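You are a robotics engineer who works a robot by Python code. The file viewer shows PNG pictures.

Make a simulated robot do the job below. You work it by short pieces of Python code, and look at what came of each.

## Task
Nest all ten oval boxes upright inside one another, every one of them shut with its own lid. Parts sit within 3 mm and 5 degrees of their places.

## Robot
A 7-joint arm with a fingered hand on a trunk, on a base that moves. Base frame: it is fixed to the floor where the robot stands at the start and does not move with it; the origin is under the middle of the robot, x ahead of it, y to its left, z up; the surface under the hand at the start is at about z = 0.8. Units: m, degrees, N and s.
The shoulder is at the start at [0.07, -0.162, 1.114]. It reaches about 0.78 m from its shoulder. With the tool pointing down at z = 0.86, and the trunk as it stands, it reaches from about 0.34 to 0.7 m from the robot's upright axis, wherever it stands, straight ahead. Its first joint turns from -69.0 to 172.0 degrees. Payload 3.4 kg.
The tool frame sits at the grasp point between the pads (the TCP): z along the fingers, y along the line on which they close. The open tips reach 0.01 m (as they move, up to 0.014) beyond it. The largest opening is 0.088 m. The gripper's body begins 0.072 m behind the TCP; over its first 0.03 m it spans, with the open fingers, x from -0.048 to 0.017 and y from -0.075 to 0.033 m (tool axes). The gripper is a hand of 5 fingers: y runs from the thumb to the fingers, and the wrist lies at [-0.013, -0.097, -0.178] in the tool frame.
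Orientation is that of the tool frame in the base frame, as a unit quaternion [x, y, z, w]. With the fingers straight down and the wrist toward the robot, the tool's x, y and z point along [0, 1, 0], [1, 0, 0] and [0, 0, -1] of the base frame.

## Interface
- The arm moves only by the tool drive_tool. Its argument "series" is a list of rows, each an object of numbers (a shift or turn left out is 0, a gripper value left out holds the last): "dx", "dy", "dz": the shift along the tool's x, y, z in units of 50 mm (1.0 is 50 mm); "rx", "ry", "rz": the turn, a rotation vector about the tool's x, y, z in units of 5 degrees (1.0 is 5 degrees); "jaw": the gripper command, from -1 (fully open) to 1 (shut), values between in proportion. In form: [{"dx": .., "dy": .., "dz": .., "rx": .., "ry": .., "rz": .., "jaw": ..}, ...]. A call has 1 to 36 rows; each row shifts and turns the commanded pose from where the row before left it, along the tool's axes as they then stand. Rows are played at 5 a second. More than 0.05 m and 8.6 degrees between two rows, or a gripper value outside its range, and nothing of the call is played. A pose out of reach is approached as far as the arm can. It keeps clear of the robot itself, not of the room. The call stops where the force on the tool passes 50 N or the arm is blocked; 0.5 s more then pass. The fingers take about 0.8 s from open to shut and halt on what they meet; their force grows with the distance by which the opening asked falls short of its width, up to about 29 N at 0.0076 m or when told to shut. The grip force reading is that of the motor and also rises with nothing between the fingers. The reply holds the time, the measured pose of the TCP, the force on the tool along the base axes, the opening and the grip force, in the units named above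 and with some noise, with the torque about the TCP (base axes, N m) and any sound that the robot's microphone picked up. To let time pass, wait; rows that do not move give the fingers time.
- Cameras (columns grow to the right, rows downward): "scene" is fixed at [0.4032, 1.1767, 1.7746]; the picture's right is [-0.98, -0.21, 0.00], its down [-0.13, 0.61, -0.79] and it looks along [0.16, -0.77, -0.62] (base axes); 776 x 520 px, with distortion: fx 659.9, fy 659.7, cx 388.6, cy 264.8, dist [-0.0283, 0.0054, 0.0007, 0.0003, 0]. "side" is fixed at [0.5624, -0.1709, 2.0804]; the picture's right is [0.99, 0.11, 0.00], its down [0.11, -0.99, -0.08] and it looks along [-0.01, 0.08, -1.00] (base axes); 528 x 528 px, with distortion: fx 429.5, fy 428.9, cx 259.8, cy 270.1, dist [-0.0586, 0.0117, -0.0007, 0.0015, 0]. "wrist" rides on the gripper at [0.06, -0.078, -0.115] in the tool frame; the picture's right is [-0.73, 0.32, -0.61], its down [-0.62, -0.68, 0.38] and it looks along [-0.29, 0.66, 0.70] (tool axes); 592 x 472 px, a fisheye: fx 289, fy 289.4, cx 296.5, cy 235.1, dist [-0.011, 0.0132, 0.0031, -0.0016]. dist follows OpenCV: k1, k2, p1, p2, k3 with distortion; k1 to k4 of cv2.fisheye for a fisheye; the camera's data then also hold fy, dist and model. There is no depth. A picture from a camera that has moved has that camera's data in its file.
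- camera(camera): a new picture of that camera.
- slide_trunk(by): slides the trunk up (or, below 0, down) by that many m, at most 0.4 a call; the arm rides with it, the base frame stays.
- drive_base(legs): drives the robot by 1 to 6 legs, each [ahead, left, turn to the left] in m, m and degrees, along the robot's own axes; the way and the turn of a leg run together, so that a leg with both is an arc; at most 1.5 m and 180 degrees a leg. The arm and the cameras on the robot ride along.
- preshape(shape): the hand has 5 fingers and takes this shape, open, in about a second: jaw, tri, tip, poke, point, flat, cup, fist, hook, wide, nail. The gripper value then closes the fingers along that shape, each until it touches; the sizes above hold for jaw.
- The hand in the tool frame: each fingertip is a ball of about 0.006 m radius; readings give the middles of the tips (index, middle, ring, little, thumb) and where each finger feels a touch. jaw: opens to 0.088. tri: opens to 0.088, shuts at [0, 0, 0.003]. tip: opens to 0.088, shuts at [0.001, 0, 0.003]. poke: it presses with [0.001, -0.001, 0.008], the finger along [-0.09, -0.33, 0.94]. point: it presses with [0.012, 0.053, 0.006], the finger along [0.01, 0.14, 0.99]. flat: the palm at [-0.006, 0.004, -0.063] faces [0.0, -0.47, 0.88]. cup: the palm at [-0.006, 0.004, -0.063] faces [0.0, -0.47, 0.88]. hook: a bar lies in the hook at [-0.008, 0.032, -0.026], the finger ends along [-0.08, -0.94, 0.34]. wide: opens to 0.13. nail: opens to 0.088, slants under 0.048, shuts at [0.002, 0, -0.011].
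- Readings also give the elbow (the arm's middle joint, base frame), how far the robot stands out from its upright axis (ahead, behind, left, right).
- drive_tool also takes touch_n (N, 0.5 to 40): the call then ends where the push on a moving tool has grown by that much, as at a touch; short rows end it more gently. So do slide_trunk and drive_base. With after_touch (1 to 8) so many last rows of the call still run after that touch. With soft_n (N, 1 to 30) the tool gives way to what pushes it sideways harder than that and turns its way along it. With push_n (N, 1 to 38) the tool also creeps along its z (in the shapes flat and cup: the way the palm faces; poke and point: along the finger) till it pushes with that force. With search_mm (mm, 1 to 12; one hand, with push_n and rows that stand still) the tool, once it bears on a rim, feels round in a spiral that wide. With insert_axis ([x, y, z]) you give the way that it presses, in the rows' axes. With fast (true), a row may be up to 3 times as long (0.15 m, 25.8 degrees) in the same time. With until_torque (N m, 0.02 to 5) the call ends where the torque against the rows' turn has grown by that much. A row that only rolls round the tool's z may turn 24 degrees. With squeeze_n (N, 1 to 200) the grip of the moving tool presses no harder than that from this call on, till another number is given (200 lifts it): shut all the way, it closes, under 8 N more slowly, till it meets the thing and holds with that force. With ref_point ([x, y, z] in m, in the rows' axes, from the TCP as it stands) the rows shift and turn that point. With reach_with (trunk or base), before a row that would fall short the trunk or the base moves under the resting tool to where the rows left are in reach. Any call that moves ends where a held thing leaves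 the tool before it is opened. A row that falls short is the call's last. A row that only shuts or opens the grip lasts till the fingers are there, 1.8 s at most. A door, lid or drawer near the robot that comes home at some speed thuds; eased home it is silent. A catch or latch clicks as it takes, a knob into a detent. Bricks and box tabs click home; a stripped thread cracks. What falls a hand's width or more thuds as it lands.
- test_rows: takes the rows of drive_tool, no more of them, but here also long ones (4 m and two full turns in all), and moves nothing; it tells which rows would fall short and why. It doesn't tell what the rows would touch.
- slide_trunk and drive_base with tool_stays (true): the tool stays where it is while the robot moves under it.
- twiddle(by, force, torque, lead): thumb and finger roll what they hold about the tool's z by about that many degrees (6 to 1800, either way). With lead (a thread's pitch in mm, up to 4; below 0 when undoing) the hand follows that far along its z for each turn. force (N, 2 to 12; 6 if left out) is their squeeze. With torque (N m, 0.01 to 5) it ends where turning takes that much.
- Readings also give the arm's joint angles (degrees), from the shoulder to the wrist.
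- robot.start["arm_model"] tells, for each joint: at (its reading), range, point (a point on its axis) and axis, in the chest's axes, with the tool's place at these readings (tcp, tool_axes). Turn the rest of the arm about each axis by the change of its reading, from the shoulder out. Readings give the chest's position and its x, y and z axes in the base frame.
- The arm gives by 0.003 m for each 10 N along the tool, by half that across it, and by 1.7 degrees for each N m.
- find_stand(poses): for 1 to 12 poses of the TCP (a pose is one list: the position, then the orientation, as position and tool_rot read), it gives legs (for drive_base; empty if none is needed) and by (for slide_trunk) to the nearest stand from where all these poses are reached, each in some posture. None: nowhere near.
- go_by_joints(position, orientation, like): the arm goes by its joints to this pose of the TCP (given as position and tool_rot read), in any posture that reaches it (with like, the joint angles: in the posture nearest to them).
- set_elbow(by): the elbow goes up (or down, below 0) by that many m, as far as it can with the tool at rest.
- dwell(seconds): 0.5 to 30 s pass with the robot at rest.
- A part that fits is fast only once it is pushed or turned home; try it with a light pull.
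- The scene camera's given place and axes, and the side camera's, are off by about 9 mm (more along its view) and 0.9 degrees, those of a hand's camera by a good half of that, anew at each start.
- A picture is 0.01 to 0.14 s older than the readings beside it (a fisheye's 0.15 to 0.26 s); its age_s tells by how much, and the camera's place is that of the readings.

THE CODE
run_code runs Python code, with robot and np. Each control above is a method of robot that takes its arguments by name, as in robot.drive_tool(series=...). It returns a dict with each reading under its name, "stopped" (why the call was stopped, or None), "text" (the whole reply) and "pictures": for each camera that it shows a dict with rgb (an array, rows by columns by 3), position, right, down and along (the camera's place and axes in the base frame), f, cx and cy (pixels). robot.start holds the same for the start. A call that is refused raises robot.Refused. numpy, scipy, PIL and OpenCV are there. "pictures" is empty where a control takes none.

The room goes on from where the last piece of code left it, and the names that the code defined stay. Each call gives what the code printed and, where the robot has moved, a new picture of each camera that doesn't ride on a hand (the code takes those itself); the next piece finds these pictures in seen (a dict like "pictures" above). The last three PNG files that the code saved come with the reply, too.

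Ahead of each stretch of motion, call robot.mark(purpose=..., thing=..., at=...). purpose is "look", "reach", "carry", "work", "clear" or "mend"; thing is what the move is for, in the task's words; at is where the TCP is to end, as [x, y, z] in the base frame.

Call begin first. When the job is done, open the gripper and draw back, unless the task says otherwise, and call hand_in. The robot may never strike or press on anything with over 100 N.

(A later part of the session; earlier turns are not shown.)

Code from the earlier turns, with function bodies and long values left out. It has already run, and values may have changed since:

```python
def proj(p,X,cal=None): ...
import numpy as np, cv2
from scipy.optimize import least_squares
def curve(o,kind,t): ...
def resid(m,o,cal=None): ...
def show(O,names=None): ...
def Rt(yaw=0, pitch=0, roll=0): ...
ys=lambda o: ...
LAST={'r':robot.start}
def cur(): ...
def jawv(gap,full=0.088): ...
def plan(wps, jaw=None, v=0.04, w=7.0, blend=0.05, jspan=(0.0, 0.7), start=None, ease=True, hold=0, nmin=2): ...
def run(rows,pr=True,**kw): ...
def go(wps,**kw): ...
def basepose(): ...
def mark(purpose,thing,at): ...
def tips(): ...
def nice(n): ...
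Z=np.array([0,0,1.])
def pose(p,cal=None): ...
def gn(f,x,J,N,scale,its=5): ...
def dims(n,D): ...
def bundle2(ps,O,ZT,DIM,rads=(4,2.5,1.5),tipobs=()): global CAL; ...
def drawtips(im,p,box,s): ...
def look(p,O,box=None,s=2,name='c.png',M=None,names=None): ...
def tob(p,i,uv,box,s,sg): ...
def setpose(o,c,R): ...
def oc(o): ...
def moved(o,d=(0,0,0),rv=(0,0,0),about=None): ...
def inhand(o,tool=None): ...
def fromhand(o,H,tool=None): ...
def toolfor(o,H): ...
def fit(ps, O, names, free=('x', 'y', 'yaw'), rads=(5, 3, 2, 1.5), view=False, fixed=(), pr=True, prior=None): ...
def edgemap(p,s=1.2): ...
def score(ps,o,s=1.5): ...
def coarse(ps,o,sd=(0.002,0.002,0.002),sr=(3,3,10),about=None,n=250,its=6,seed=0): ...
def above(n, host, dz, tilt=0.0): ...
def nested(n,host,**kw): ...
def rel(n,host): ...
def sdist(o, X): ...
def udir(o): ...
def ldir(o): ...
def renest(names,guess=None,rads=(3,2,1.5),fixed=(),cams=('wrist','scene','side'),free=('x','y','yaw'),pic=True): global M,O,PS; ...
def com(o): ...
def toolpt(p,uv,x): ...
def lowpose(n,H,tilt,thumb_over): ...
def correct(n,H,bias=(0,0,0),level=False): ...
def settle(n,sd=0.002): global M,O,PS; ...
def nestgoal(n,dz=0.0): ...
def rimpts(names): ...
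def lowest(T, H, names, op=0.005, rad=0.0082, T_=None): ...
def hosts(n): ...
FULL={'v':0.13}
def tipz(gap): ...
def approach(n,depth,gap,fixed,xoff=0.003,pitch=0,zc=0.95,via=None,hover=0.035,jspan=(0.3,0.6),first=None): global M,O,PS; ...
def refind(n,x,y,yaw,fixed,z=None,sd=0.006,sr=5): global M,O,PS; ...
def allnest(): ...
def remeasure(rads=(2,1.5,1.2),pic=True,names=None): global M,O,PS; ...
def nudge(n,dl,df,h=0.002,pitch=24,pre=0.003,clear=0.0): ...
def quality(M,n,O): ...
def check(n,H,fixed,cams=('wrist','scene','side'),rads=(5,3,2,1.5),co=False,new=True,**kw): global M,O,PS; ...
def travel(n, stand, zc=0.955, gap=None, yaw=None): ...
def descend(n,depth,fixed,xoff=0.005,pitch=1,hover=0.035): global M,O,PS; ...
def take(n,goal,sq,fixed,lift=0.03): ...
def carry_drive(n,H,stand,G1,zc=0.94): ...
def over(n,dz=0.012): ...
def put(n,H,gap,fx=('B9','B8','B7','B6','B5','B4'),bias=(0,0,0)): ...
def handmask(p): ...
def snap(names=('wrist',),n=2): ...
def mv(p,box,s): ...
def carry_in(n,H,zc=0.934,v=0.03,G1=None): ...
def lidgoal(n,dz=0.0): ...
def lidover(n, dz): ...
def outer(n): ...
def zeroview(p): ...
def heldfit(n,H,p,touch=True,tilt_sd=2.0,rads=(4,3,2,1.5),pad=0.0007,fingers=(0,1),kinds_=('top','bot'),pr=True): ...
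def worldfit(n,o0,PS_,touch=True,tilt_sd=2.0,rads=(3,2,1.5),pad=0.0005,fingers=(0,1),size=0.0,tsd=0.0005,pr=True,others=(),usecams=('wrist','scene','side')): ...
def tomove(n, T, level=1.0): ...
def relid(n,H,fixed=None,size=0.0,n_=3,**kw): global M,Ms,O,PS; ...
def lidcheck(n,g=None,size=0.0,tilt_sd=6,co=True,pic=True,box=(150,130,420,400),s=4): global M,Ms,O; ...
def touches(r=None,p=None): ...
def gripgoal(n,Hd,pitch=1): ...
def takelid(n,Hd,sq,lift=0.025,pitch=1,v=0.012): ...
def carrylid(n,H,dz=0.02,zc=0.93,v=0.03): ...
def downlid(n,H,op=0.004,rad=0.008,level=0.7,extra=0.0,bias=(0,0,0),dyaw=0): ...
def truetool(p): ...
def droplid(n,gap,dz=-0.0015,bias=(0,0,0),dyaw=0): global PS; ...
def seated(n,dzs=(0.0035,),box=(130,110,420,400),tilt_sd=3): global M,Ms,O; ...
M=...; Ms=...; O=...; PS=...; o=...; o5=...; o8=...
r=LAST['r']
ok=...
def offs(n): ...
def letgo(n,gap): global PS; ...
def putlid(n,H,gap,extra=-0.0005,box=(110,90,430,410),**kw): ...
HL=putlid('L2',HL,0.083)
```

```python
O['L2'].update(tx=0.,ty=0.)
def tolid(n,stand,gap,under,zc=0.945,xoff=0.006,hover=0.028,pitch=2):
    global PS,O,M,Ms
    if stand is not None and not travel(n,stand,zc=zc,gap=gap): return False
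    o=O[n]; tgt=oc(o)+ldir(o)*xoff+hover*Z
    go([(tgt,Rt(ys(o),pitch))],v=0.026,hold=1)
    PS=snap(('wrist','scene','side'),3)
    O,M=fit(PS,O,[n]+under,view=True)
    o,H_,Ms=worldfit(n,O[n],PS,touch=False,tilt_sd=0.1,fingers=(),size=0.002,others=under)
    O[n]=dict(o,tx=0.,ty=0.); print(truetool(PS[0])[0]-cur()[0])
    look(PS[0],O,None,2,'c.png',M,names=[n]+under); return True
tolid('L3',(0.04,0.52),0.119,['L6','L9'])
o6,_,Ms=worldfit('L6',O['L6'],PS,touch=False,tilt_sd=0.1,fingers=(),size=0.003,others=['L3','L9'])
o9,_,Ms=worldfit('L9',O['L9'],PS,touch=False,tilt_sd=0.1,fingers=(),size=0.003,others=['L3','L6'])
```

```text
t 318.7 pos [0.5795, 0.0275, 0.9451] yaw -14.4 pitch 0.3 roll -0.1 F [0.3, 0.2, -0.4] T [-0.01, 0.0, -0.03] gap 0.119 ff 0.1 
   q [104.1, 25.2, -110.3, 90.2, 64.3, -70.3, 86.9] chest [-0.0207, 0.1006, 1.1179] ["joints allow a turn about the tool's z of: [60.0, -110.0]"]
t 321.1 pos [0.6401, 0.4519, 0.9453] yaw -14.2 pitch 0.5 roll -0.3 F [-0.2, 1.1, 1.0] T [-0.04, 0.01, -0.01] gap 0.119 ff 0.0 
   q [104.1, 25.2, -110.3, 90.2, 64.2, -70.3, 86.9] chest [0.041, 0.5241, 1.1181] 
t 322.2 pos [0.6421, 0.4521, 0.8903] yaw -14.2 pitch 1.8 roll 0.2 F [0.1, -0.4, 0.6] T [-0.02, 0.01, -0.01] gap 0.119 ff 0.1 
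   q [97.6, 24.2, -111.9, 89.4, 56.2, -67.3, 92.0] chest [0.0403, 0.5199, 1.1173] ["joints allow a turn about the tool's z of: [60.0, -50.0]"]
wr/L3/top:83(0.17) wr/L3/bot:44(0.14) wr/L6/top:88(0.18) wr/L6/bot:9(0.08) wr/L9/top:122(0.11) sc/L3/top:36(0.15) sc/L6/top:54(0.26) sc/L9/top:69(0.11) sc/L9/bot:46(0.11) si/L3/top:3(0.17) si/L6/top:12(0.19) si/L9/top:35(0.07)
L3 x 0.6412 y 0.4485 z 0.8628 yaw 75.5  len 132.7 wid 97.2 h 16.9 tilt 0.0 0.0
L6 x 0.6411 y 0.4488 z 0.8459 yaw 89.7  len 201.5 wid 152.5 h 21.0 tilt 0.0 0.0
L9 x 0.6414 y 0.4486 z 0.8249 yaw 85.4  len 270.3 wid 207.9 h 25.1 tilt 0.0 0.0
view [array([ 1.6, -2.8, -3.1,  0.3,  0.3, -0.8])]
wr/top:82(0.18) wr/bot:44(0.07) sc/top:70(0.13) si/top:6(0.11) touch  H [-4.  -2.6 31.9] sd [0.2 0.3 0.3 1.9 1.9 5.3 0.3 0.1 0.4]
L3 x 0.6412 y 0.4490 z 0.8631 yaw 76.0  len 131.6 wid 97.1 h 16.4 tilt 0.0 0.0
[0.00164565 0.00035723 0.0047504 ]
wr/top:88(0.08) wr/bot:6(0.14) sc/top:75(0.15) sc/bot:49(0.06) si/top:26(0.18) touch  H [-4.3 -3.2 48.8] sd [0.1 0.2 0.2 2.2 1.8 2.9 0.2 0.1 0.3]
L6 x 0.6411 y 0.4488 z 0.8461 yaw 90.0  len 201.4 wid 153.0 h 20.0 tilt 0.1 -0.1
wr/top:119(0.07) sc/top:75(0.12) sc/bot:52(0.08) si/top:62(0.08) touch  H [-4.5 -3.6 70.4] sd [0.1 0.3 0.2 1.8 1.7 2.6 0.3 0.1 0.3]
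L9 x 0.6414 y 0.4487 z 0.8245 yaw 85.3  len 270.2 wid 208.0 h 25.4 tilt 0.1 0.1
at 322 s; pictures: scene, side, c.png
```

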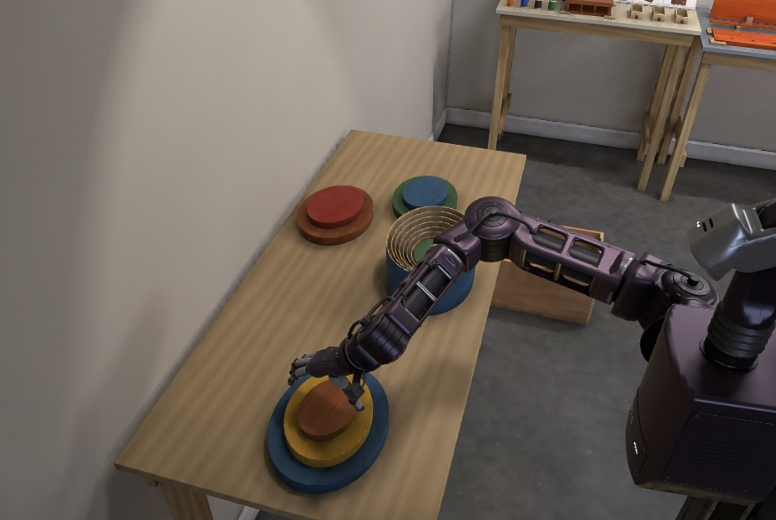

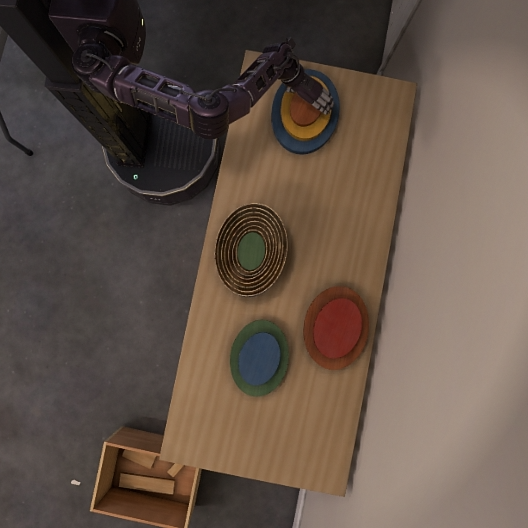

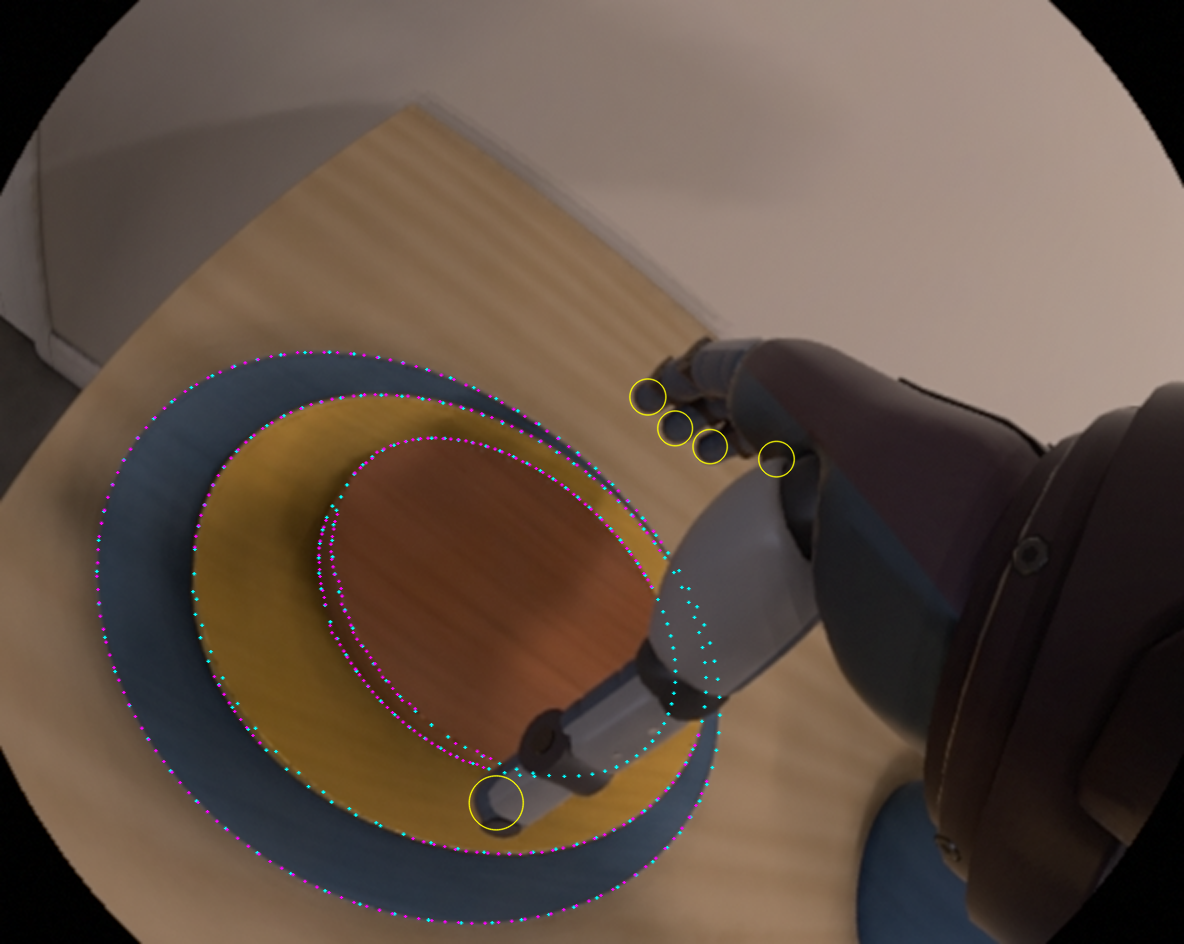

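```python
O['L6']=dict(o6,h=0.0208,tx=0.,ty=0.); O['L9']=dict(o9,h=0.025,tx=0.,ty=0.)
HL=takelid('L3',(-0.006,-0.001,-0.0045),7,pitch=2)
r=LAST['r']
if sum(t is not None for t in r.get('touch',[]))>=3:
    p,R=cur(); mark('carry',nice('L3'),p+0.03*Z)
    r=go([(p+0.03*Z,R)],v=0.015,hold=1); print(r['fingertips'])
    PS=snap(('wrist','scene','side'),2)
    O,M=fit(PS,dict(O,L3=fromhand(O['L3'],HL)),['L9'],view=True,fixed=['L6'],pr=False)
    O['L3'],HL,Ms=worldfit('L3',fromhand(O['L3'],HL,truetool(PS[0])),PS,tsd=0.0015,rads=(5,3,2,1.5))
    look(PS[0],O,None,2,'c.png',Ms,names=['L3']);
```

```text
t 323.5 pos [0.6445, 0.4534, 0.8549] yaw -14.2 pitch 2.3 roll -0.0 F [-0.5, -0.9, 0.2] T [-0.01, -0.01, 0.02] gap 0.119 ff 0.0 
   q [94.0, 22.7, -114.4, 87.7, 51.9, -64.9, 95.5] chest [0.0403, 0.52, 1.1169] ["joints allow a turn about the tool's z of: [70.0, -50.0]"]
t 325.4 pos [0.6439, 0.4545, 0.8554] yaw -14.2 pitch 2.4 roll 0.1 F [-0.5, -0.4, 3.1] T [-0.04, -0.06, -0.03] gap 0.0933 ff 7.2 
   q [94.1, 22.7, -114.3, 87.6, 51.9, -64.8, 95.4] chest [0.0399, 0.5205, 1.1174] ['mean force: [0.02, 0.11, 1.31]', 'touch: [[0.0049, 0.0455, -0.0086], [-0.0086, 0.047, 0.0032], [-0.0219, 0.0452, -0.0016], -, [0.0006, -0.0507, -0.0112]]', "joints allow a turn about the tool's z of: [70.0, -50.0]"]
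[[0.0044, 0.053, 0.0009], [-0.0095, 0.0514, 0.0028], [-0.023, 0.0485, -0.0008], [-0.0353, 0.0454, -0.0145], [-0.0001, -0.0556, -0.001]]
t 326.5 pos [0.6444, 0.4543, 0.884] yaw -14.2 pitch 2.3 roll -0.0 F [0.2, -0.6, -0.1] T [-0.03, -0.02, -0.02] gap 0.0935 ff 6.9 
   q [96.9, 23.6, -112.4, 89.0, 54.9, -67.1, 93.0] chest [0.0405, 0.52, 1.118] ['touch: [[0.006, 0.0456, -0.0073], [-0.0081, 0.046, 0.0031], [-0.0216, 0.0446, -0.0007], -, [0.0006, -0.0493, -0.0121]]', "joints allow a turn about the tool's z of: [60.0, -50.0]"]
[[0.0059, 0.0515, 0.0001], [-0.0095, 0.0514, 0.0028], [-0.0237, 0.0486, 0.0], [-0.0353, 0.0454, -0.0145], [-0.0004, -0.0535, 0.0]]
wr/top:74(0.20) wr/bot:41(0.10) sc/top:44(0.35) sc/bot:38(0.45) si/top:6(0.21) touch [-1.1 -1.1 -1.3  0. ] H [-5.4 -1.  -8.4] sd [0.1 0.1 0.1 2.3 2.4 5.  0.  0.  0. ]
L3 x 0.6416 y 0.4491 z 0.8900 yaw 77.1  len 131.6 wid 97.1 h 16.4 tilt -0.3 2.1
at 327 s; pictures: scene, side, c.png
```

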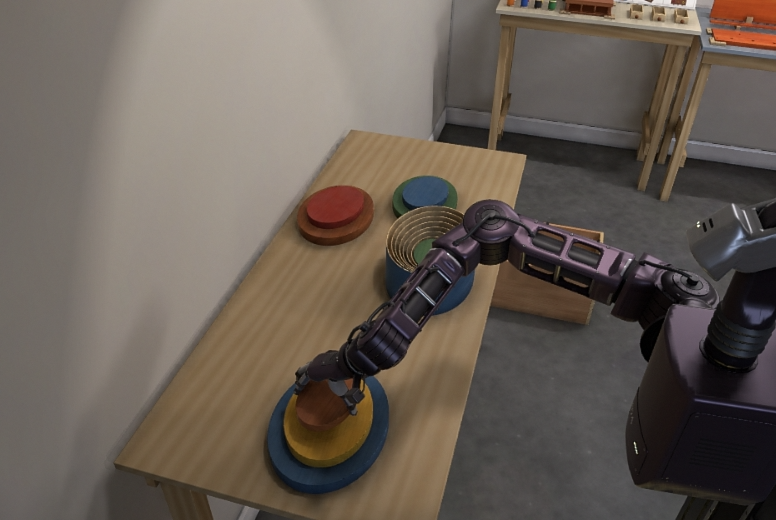

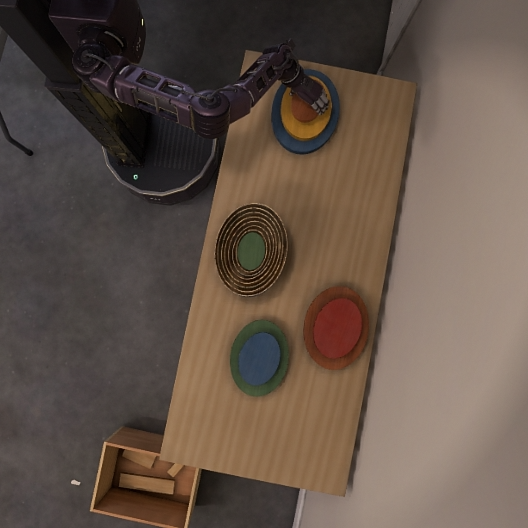

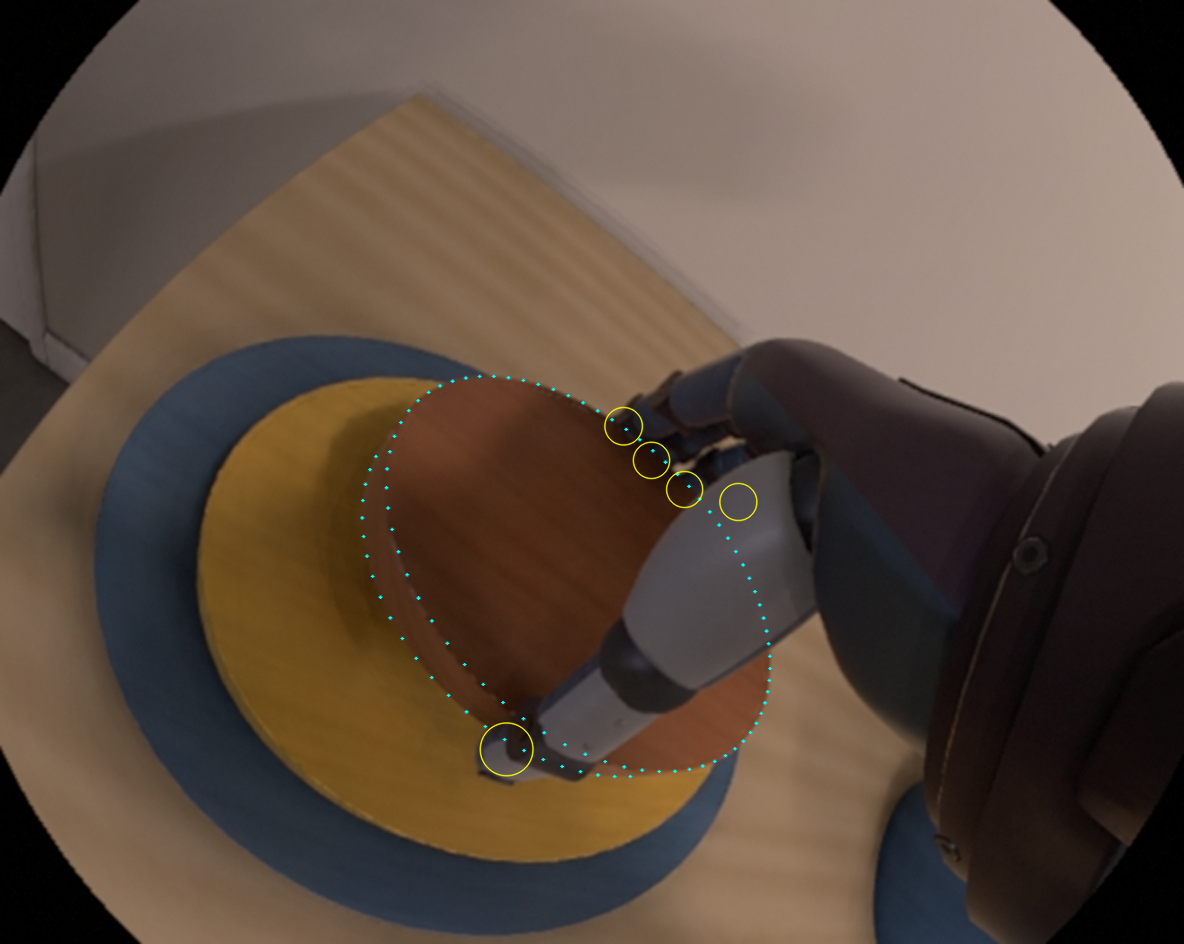

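```python
ok=carry_drive('L3',HL,(-0.02,0.10),lidover('L3',0.024),zc=0.935)
run([{'dx':0.}]*2,squeeze_n=3)
HL=relid('L3',HL,size=0.0005,tsd=0.0015); print(LAST['r']['fingertips'])
look(PS[0],O,(90,70,450,430),3,'c.png',Ms,names=['L3','B3','B4']);
```

```text
t 328.0 pos [0.5884, 0.4125, 0.9435] yaw -3.6 pitch 4.3 roll 0.7 F [-0.9, 0.6, -1.1] T [0.01, -0.02, 0.02] gap 0.0936 ff 6.5 
   q [106.2, 39.7, -112.7, 111.1, 54.5, -65.7, 87.1] chest [0.0386, 0.5191, 1.1204] ['touch: [[0.0059, 0.0456, -0.0068], [-0.0075, 0.0464, 0.0027], [-0.0219, 0.045, 0.0004], -, [0.0002, -0.0492, -0.0118]]', "joints allow a turn about the tool's z of: [90.0, -120.0]"]
t 330.6 pos [0.5293, -0.0066, 0.9437] yaw -3.8 pitch 4.0 roll 0.8 F [-0.3, -1.0, -0.1] T [0.03, -0.02, 0.01] gap 0.0915 ff 7.1 
   q [106.2, 39.4, -112.6, 110.9, 54.8, -65.8, 87.0] chest [-0.0189, 0.0987, 1.119] ['touch: [[0.0033, 0.0447, 0.009], [-0.0082, 0.0472, 0.0031], [-0.0233, 0.0459, -0.0004], -, [-0.0017, -0.0489, -0.0062]]']
t 331.8 pos [0.5304, -0.0057, 0.9078] yaw -3.8 pitch 4.0 roll 0.8 F [-0.6, -1.8, 1.0] T [0.02, -0.04, 0.0] gap 0.0915 ff 7.6 
   q [101.3, 39.3, -113.5, 110.3, 48.9, -64.4, 89.8] chest [-0.0181, 0.1036, 1.1204] ['touch: [[0.0042, 0.0448, 0.0079], [-0.0095, 0.0473, 0.0029], [-0.0227, 0.045, -0.0006], -, [0.0008, -0.0495, -0.0063]]', "joints allow a turn about the tool's z of: [90.0, -40.0]"]
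t 332.6 pos [0.5292, -0.0049, 0.9064] yaw -3.8 pitch 4.2 roll 0.6 F [0.8, -0.3, -0.1] T [0.01, 0.0, -0.01] gap 0.0924 ff 3.5 
   q [101.2, 39.3, -113.5, 110.3, 48.9, -64.4, 89.8] chest [-0.0178, 0.1037, 1.1204] ['mean force: [-0.16, -0.78, 0.72]', 'touch: [[0.0028, 0.0453, 0.0063], [-0.0092, 0.0462, 0.0023], [-0.0229, 0.045, -0.0004], -, [0.0, -0.0502, -0.0062]]', "joints allow a turn about the tool's z of: [90.0, -40.0]"]
wr/top:18(0.47) wr/bot:18(0.31) sc/bot:22(0.76) si/top:24(0.23) touch [-1.7 -0.9 -0.   1.2] H [-4.9 -0.6 -7.4] sd [ 0.3  0.7  0.8 13.5 13.9 15.9  0.7  0.3  0.5]
L3 x 0.5297 y -0.0097 z 0.9150 yaw 81.6  len 132.9 wid 97.0 h 17.0 tilt -0.5 2.8
L3 in B3: along long 2.6 mm, toward far side 2.3 mm, dz 39.9, yaw -6.0, tilt -0.5 2.8
view [-0.2 -0.7 -1.3 -0.4  1.6 -2.1]
[[0.0052, 0.047, 0.0037], [-0.0099, 0.05, 0.0026], [-0.0236, 0.0484, 0.0009], [-0.0353, 0.0454, -0.0145], [-0.0003, -0.055, -0.0022]]
at 333 s; pictures: scene, side, c.png
```

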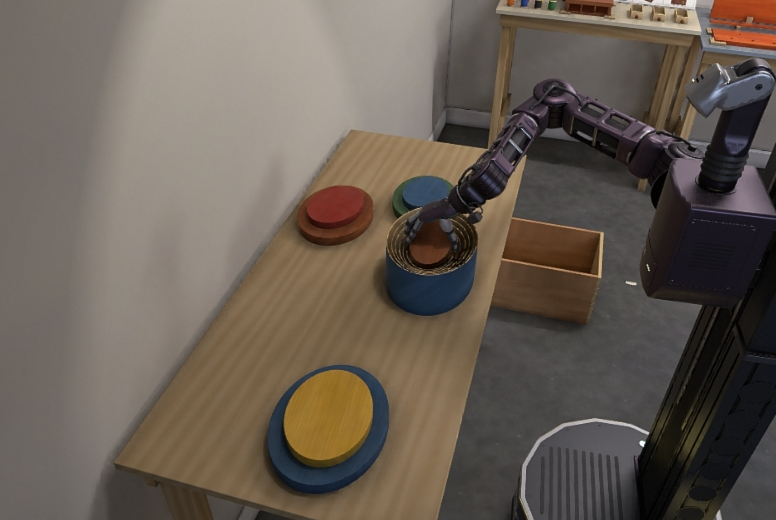

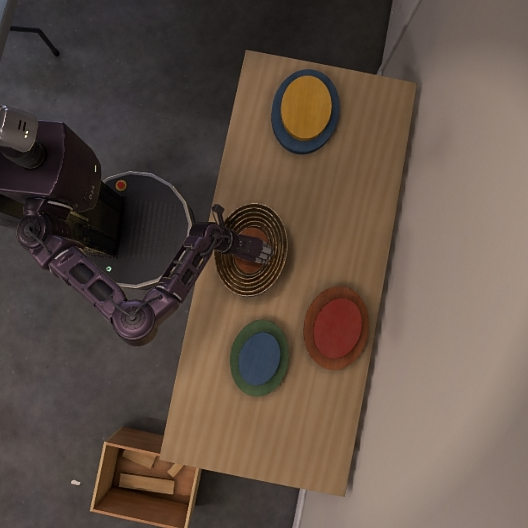

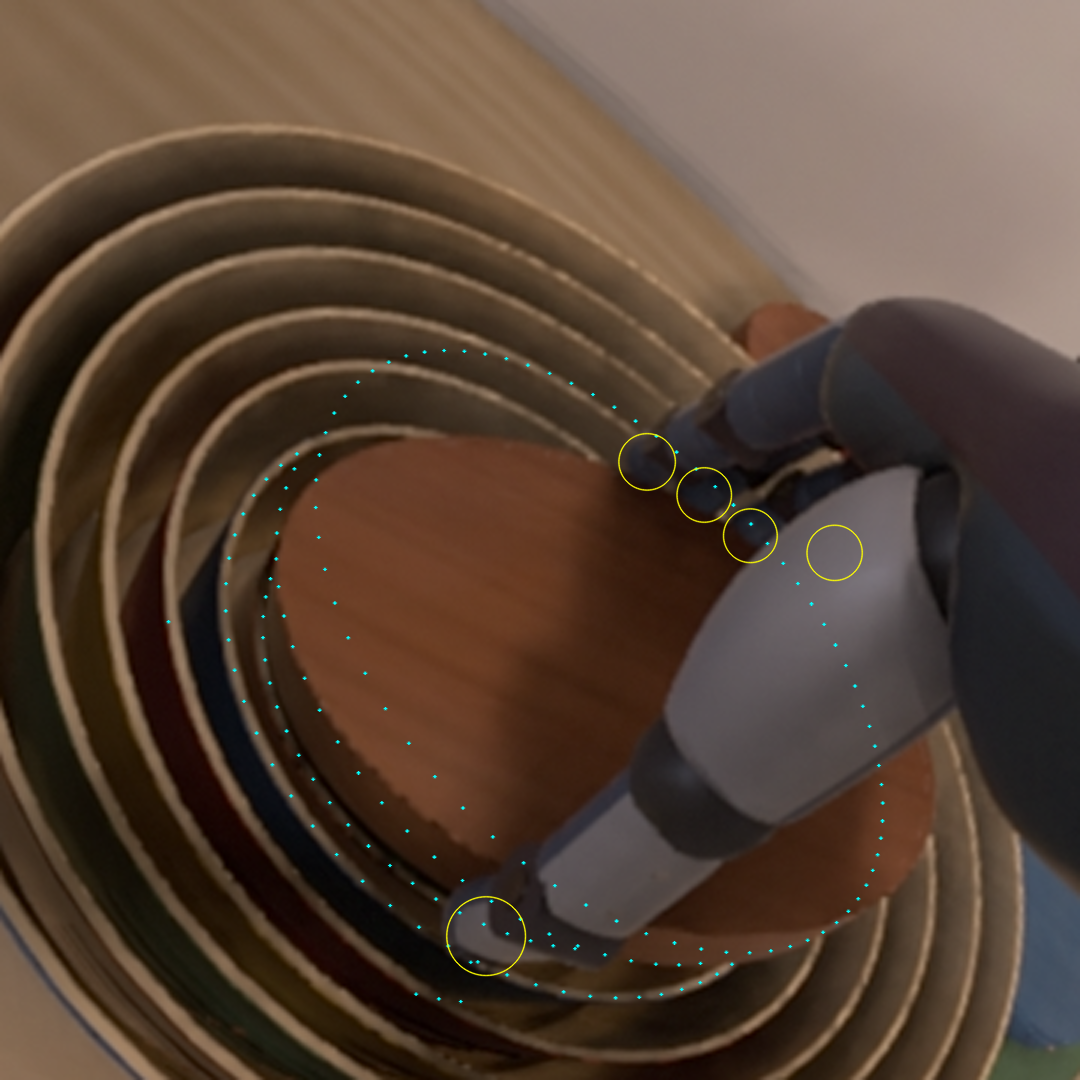

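```python
g0=O['L3']; best=None
for a in (-25,-15,15,25):
    g=moved(g0,rv=np.radians(a)*udir(g0),about=oc(g0)-0.005*Z)
    g=coarse(PS,g,sd=(.003,.002,.003),sr=(5,5,4))
    o,H_,Ms=worldfit('L3',g,PS,tsd=0.002,tilt_sd=30,rads=(4,3,2,1.5))
    sc=sum((np.abs(resid(m,o))<0.5).sum() for m in Ms)
    if best is None or sc>best[0]: best=(sc,o,H_,Ms)
_,O['L3'],HL,Ms=best; rel('L3','B3'); print(best[0])
def lowedge(o): X=curve(o,'bot',np.linspace(0,2*np.pi,72)); X=X[0] if isinstance(X,tuple) else X; return X
X=lowedge(O['L3']); print('lowest edge',X[X[:,2].argmin()],O['B3']['z'])
look(PS[0],O,(90,70,450,430),3,'c.png',Ms,names=['L3','B3','B4']); look(PS[1],O,(375,200,495,320),8,'b.png',Ms,names=['L3']);
```

```text
wr/top:36(0.33) wr/bot:24(0.31) sc/top:39(0.42) sc/bot:16(0.50) si/top:22(0.39) touch [ 4.   5.7  7.5 -5.6] H [-4.  -7.5 -4.4] sd [0.1 0.2 0.1 6.2 5.2 9.4 0.  0.  0. ]
L3 x 0.5231 y -0.0083 z 0.9115 yaw 68.0  len 132.9 wid 97.0 h 17.0 tilt -17.9 12.1
wr/top:35(0.55) wr/bot:25(0.38) sc/top:36(0.55) sc/bot:18(0.43) si/top:22(0.36) touch [ 5.8  6.9  8.2 -5.2] H [-5.4 -8.4 -1.6] sd [0.1 0.2 0.3 6.9 5.5 8.9 0.  0.  0. ]
L3 x 0.5223 y -0.0097 z 0.9087 yaw 70.4  len 132.9 wid 97.0 h 17.0 tilt -13.9 15.3
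wr/top:34(0.22) wr/bot:21(0.23) sc/top:8(0.31) sc/bot:14(0.70) si/top:22(0.54) touch [1.5 2.1 2.6 1.3] H [-6.  -2.3 -5.1] sd [0.1 0.2 0.2 6.8 3.1 9.3 0.  0.  0. ]
L3 x 0.5281 y -0.0107 z 0.9127 yaw 83.5  len 132.9 wid 97.0 h 17.0 tilt 3.9 14.6
wr/top:34(0.43) wr/bot:20(0.66) sc/top:7(0.69) sc/bot:6(0.79) si/top:21(0.67) touch [ 5.3  5.3  5.2 -4.8] H [-9.8 -7.7  0.8] sd [ 0.2  0.1  0.3  6.3  4.  13.5  0.   0.   0. ]
L3 x 0.5229 y -0.0141 z 0.9063 yaw 82.3  len 132.9 wid 97.0 h 17.0 tilt 17.0 -3.1
L3 in B3: along long 3.7 mm, toward far side -4.3 mm, dz 36.4, yaw -19.5, tilt -17.9 12.1
85
lowest edge [0.54942817 0.04009913 0.87150369] 0.8751157133302826
at 333 s; pictures: c.png, b.png
```

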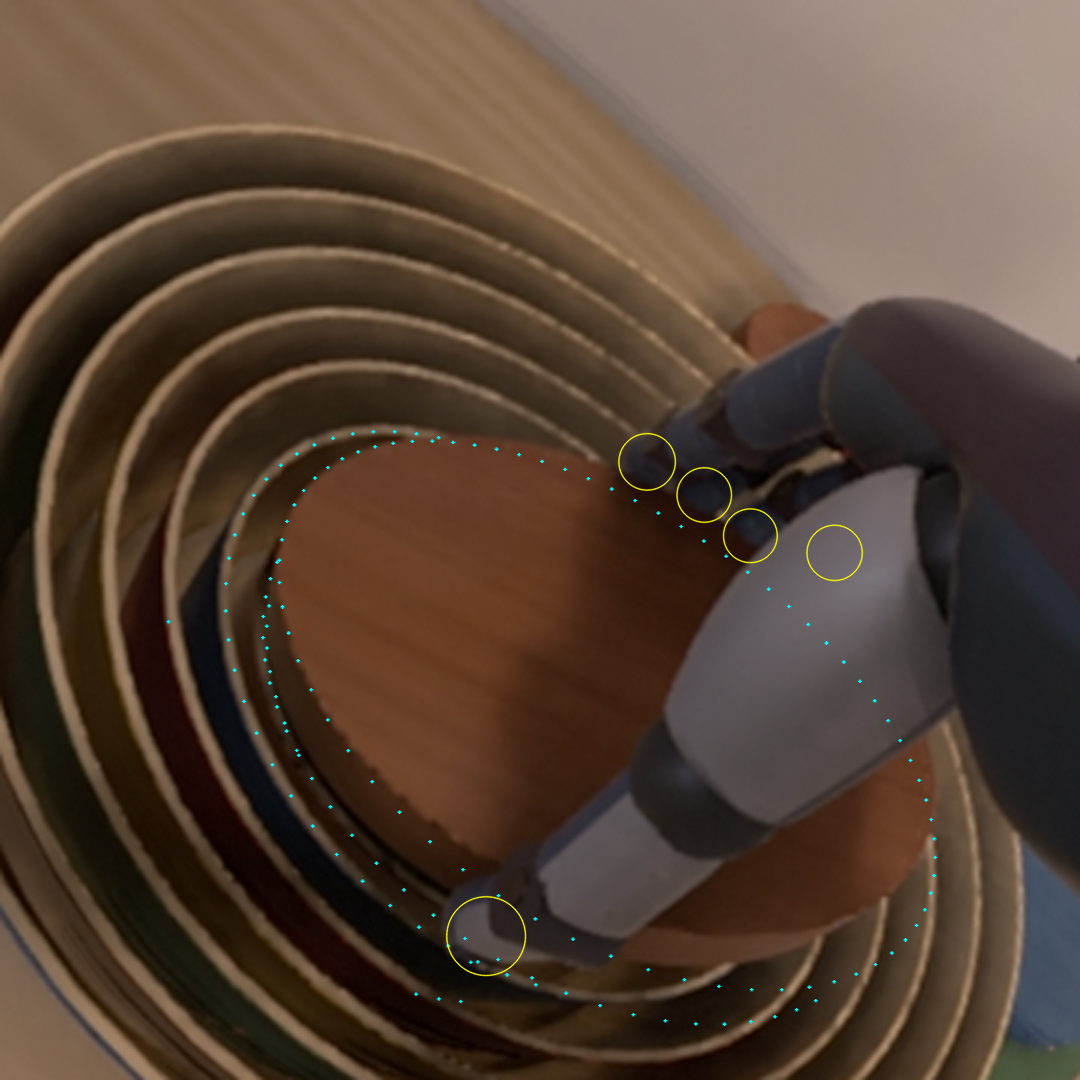

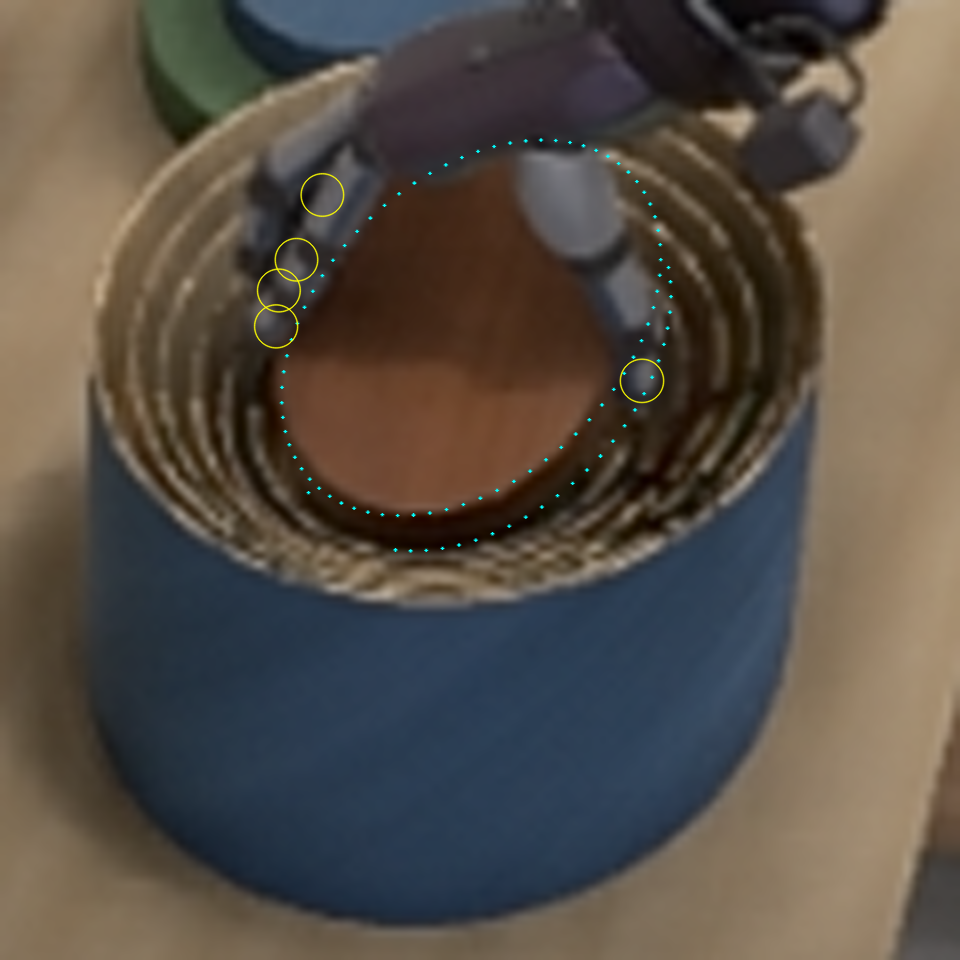

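```python
tt_=np.linspace(0,2*np.pi,721)
def cpts(o,kind,t=tt_): X=curve(o,kind,t); return X[0] if isinstance(X,tuple) else X
def seedfit(o0,sets,touch=None):
    mk=lambda x:moved(o0,d=x[:3],rv=x[3:],about=oc(o0))
    def f(x):
        o=mk(x); r=[]
        for p,kind,P in sets:
            uv=proj(p,cpts(o,kind)); r.append(np.sqrt(((np.array(P)[:,None]-uv[None])**2).sum(2).min(1)+0.05))
        if touch is not None: r.append(sdist(o,touch)[0]/0.001)
        return np.concatenate(r)
    s=least_squares(f,np.zeros(6),x_scale=[.001]*3+[.02]*3,loss='soft_l1',diff_step=None,jac='3-point'); print('seed cost',s.cost); return mk(s.x)
px=lambda P,o,s:np.array(P)/s+np.array(o)-0.5+0.5/s
W=px([(480,437),(400,440),(330,470),(290,520),(276,570),(285,630),(310,700),(360,765),(420,820),(470,857),(560,452),(610,468),(650,930),(720,936),(800,928),(870,903),(920,855),(935,790)],(90,70),3)
S=px([(275,390),(290,450),(340,497),(410,513),(480,500),(560,445),(600,385)],(375,200),8)
tp,tR=truetool(PS[0]); TW=np.array([tp+tR@np.array(t) for t in LAST['r']['touch'] if t is not None])
o=seedfit(moved(g0,rv=np.radians(-22)*udir(g0),about=oc(g0)),[(PS[0],'top',W),(PS[1],'top',S)],TW); show({'L3':o},['L3'])
O['L3'],HL,Ms=worldfit('L3',o,PS,tsd=0.002,tilt_sd=30,rads=(2,1.5,1.5)); rel('L3','B3')
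X=lowedge(O['L3']); print('lowest edge',X[X[:,2].argmin()],O['B3']['z'])
look(PS[0],O,(90,70,450,430),3,'c.png',Ms,names=['L3','B3','B4']); look(PS[1],O,(375,200,495,320),8,'b.png',Ms,names=['L3']);
```

```text
seed cost 6.868322004493229
L3 x 0.5295 y -0.0107 z 0.9090 yaw 84.9  len 132.9 wid 97.0 h 17.0 tilt -18.6 6.3
wr/top:99(0.25) wr/bot:37(0.31) sc/top:31(0.25) sc/bot:12(0.41) si/top:20(0.32) touch [-0.7 -0.8 -0.9  1.3] H [-6.1 -1.  -2.2] sd [0.1 0.1 0.1 3.7 2.8 5.2 0.  0.  0. ]
L3 x 0.5296 y -0.0109 z 0.9098 yaw 85.8  len 132.9 wid 97.0 h 17.0 tilt -17.4 7.5
L3 in B3: along long 1.4 mm, toward far side 2.3 mm, dz 34.7, yaw -1.7, tilt -17.4 7.5
lowest edge [0.54338616 0.04384004 0.87279745] 0.8751157133302826
at 333 s; pictures: c.png, b.png
```

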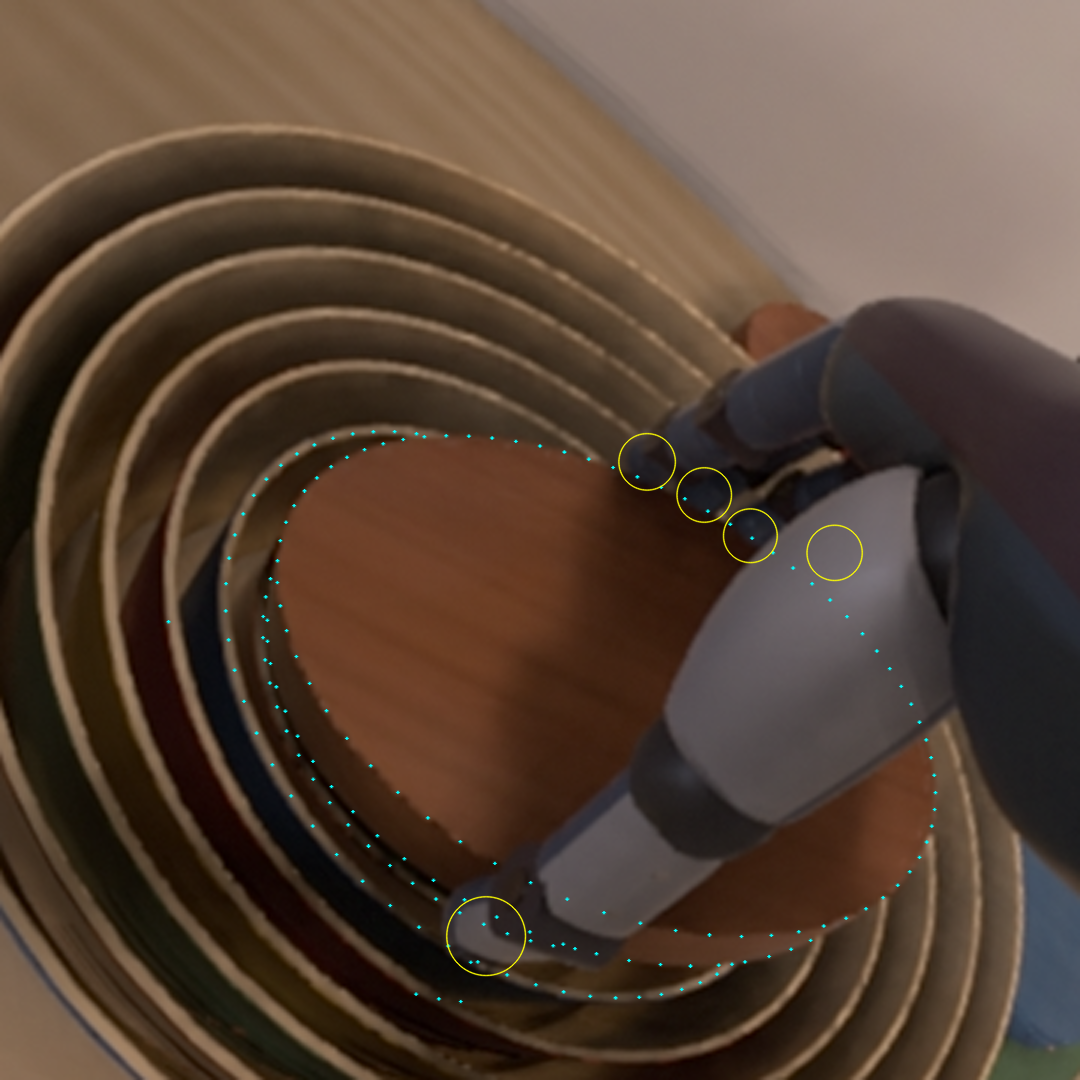

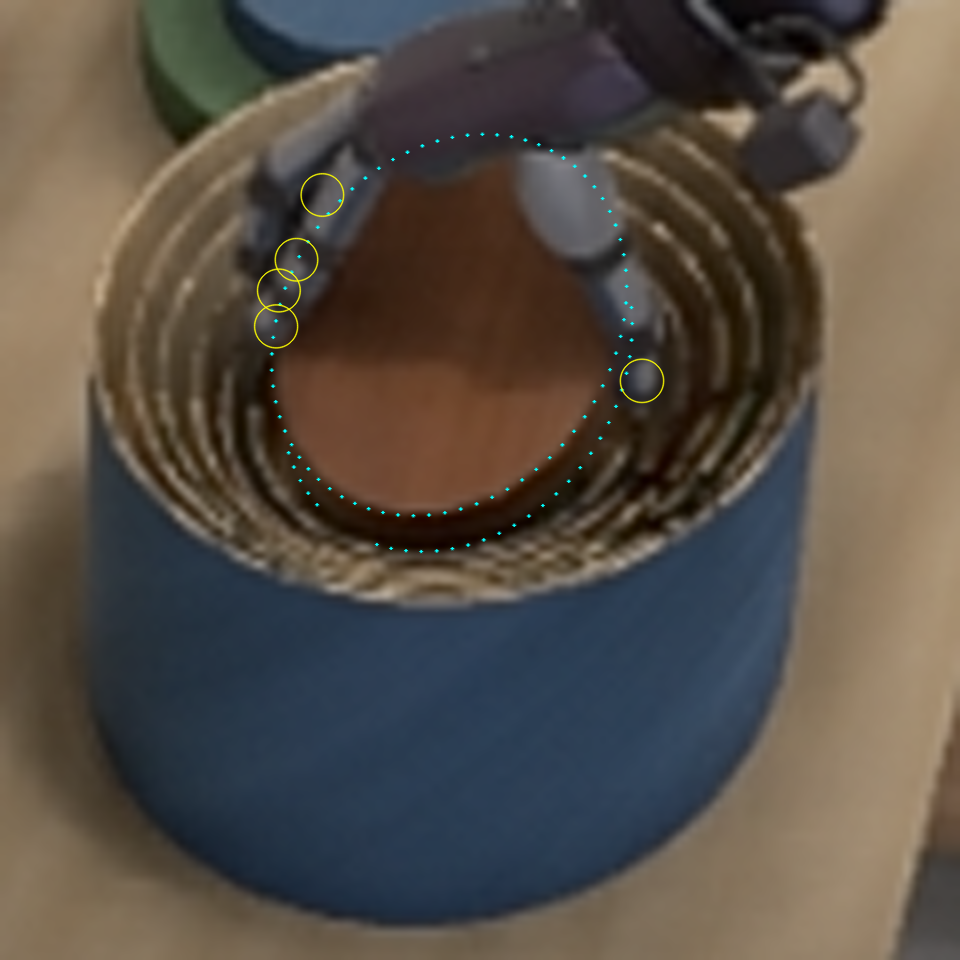

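```python
G=lidgoal('L3'); T=lowest(G,HL,outer('L3'),op=0.004,rad=0.008); print('lower edge above rim',(T['z']-T['h']-O['B3']['z'])*1000)
pT,RT=tomove('L3',T,1.0); print(pT); print(robot.test_rows(series=plan([(pT,RT)],v=0.008,w=4))['text'][:200])
mark('mend',nice('L3'),pT)
r=go([(pT,RT)],v=0.008,w=4,hold=2); print(r['fingertips'])
HL=relid('L3',HL,tsd=0.002,tilt_sd=10,rads=(5,3,2,1.5))
look(PS[0],O,(90,70,450,430),3,'c.png',Ms,names=['L3','B3','B4']); look(PS[1],O,(375,200,495,320),8,'b.png',Ms,names=['L3']);
```

```text
lower edge above rim 11.16607782058976
[ 0.52682253 -0.00584993  0.90194168]
every row is in reach
fingertips at the last pose, as now bent (base frame): [[0.574, -0.004, 0.909], [0.576, -0.019, 0.905], [0.575, -0.033, 0.902], [0.569, -0.048, 0.912], [0.473, -0.003, 0.894]]
t 334.5 pos [0.5277, -0.0072, 0.9025] yaw -4.5 pitch 10.1 roll 18.9 F [0.2, 0.4, 0.0] T [-0.02, -0.01, 0.05] gap 0.0901 ff 3.5 
   q [92.4, 50.9, -108.3, 115.4, 33.5, -49.6, 99.9] chest [-0.0179, 0.1035, 1.1204] ['mean force: [-0.13, -0.06, -0.23]', 'touch: [-, [-0.0089, 0.0457, 0.0038], [-0.0228, 0.0449, -0.0016], -, [0.0003, -0.0497, -0.0058]]', "joints allow a turn about the tool's z of: [150.0, -150.0]"]
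[[0.0049, 0.0459, 0.0033], [-0.0087, 0.0502, 0.0028], [-0.0229, 0.0492, 0.0002], [-0.0359, 0.0428, -0.0129], [0.0, -0.0537, -0.0004]]
wr/top:87(0.23) wr/bot:27(0.29) sc/top:40(0.15) sc/bot:8(0.67) si/top:32(0.34) touch [-1.6 -1.5  0.7] H [-6.6 -0.8 -2. ] sd [0.1 0.1 0.1 2.5 2.2 5.1 0.  0.  0. ]
L3 x 0.5268 y -0.0124 z 0.9025 yaw 87.8  len 132.9 wid 97.0 h 17.0 tilt -2.5 0.4
L3 in B3: along long -0.2 mm, toward far side -0.4 mm, dz 27.4, yaw 0.2, tilt -2.5 0.4
view [-0.9 -0.9 -1.3 -0.7 -1.4 -2.2]
at 334 s; pictures: scene, side, c.png, b.png
```

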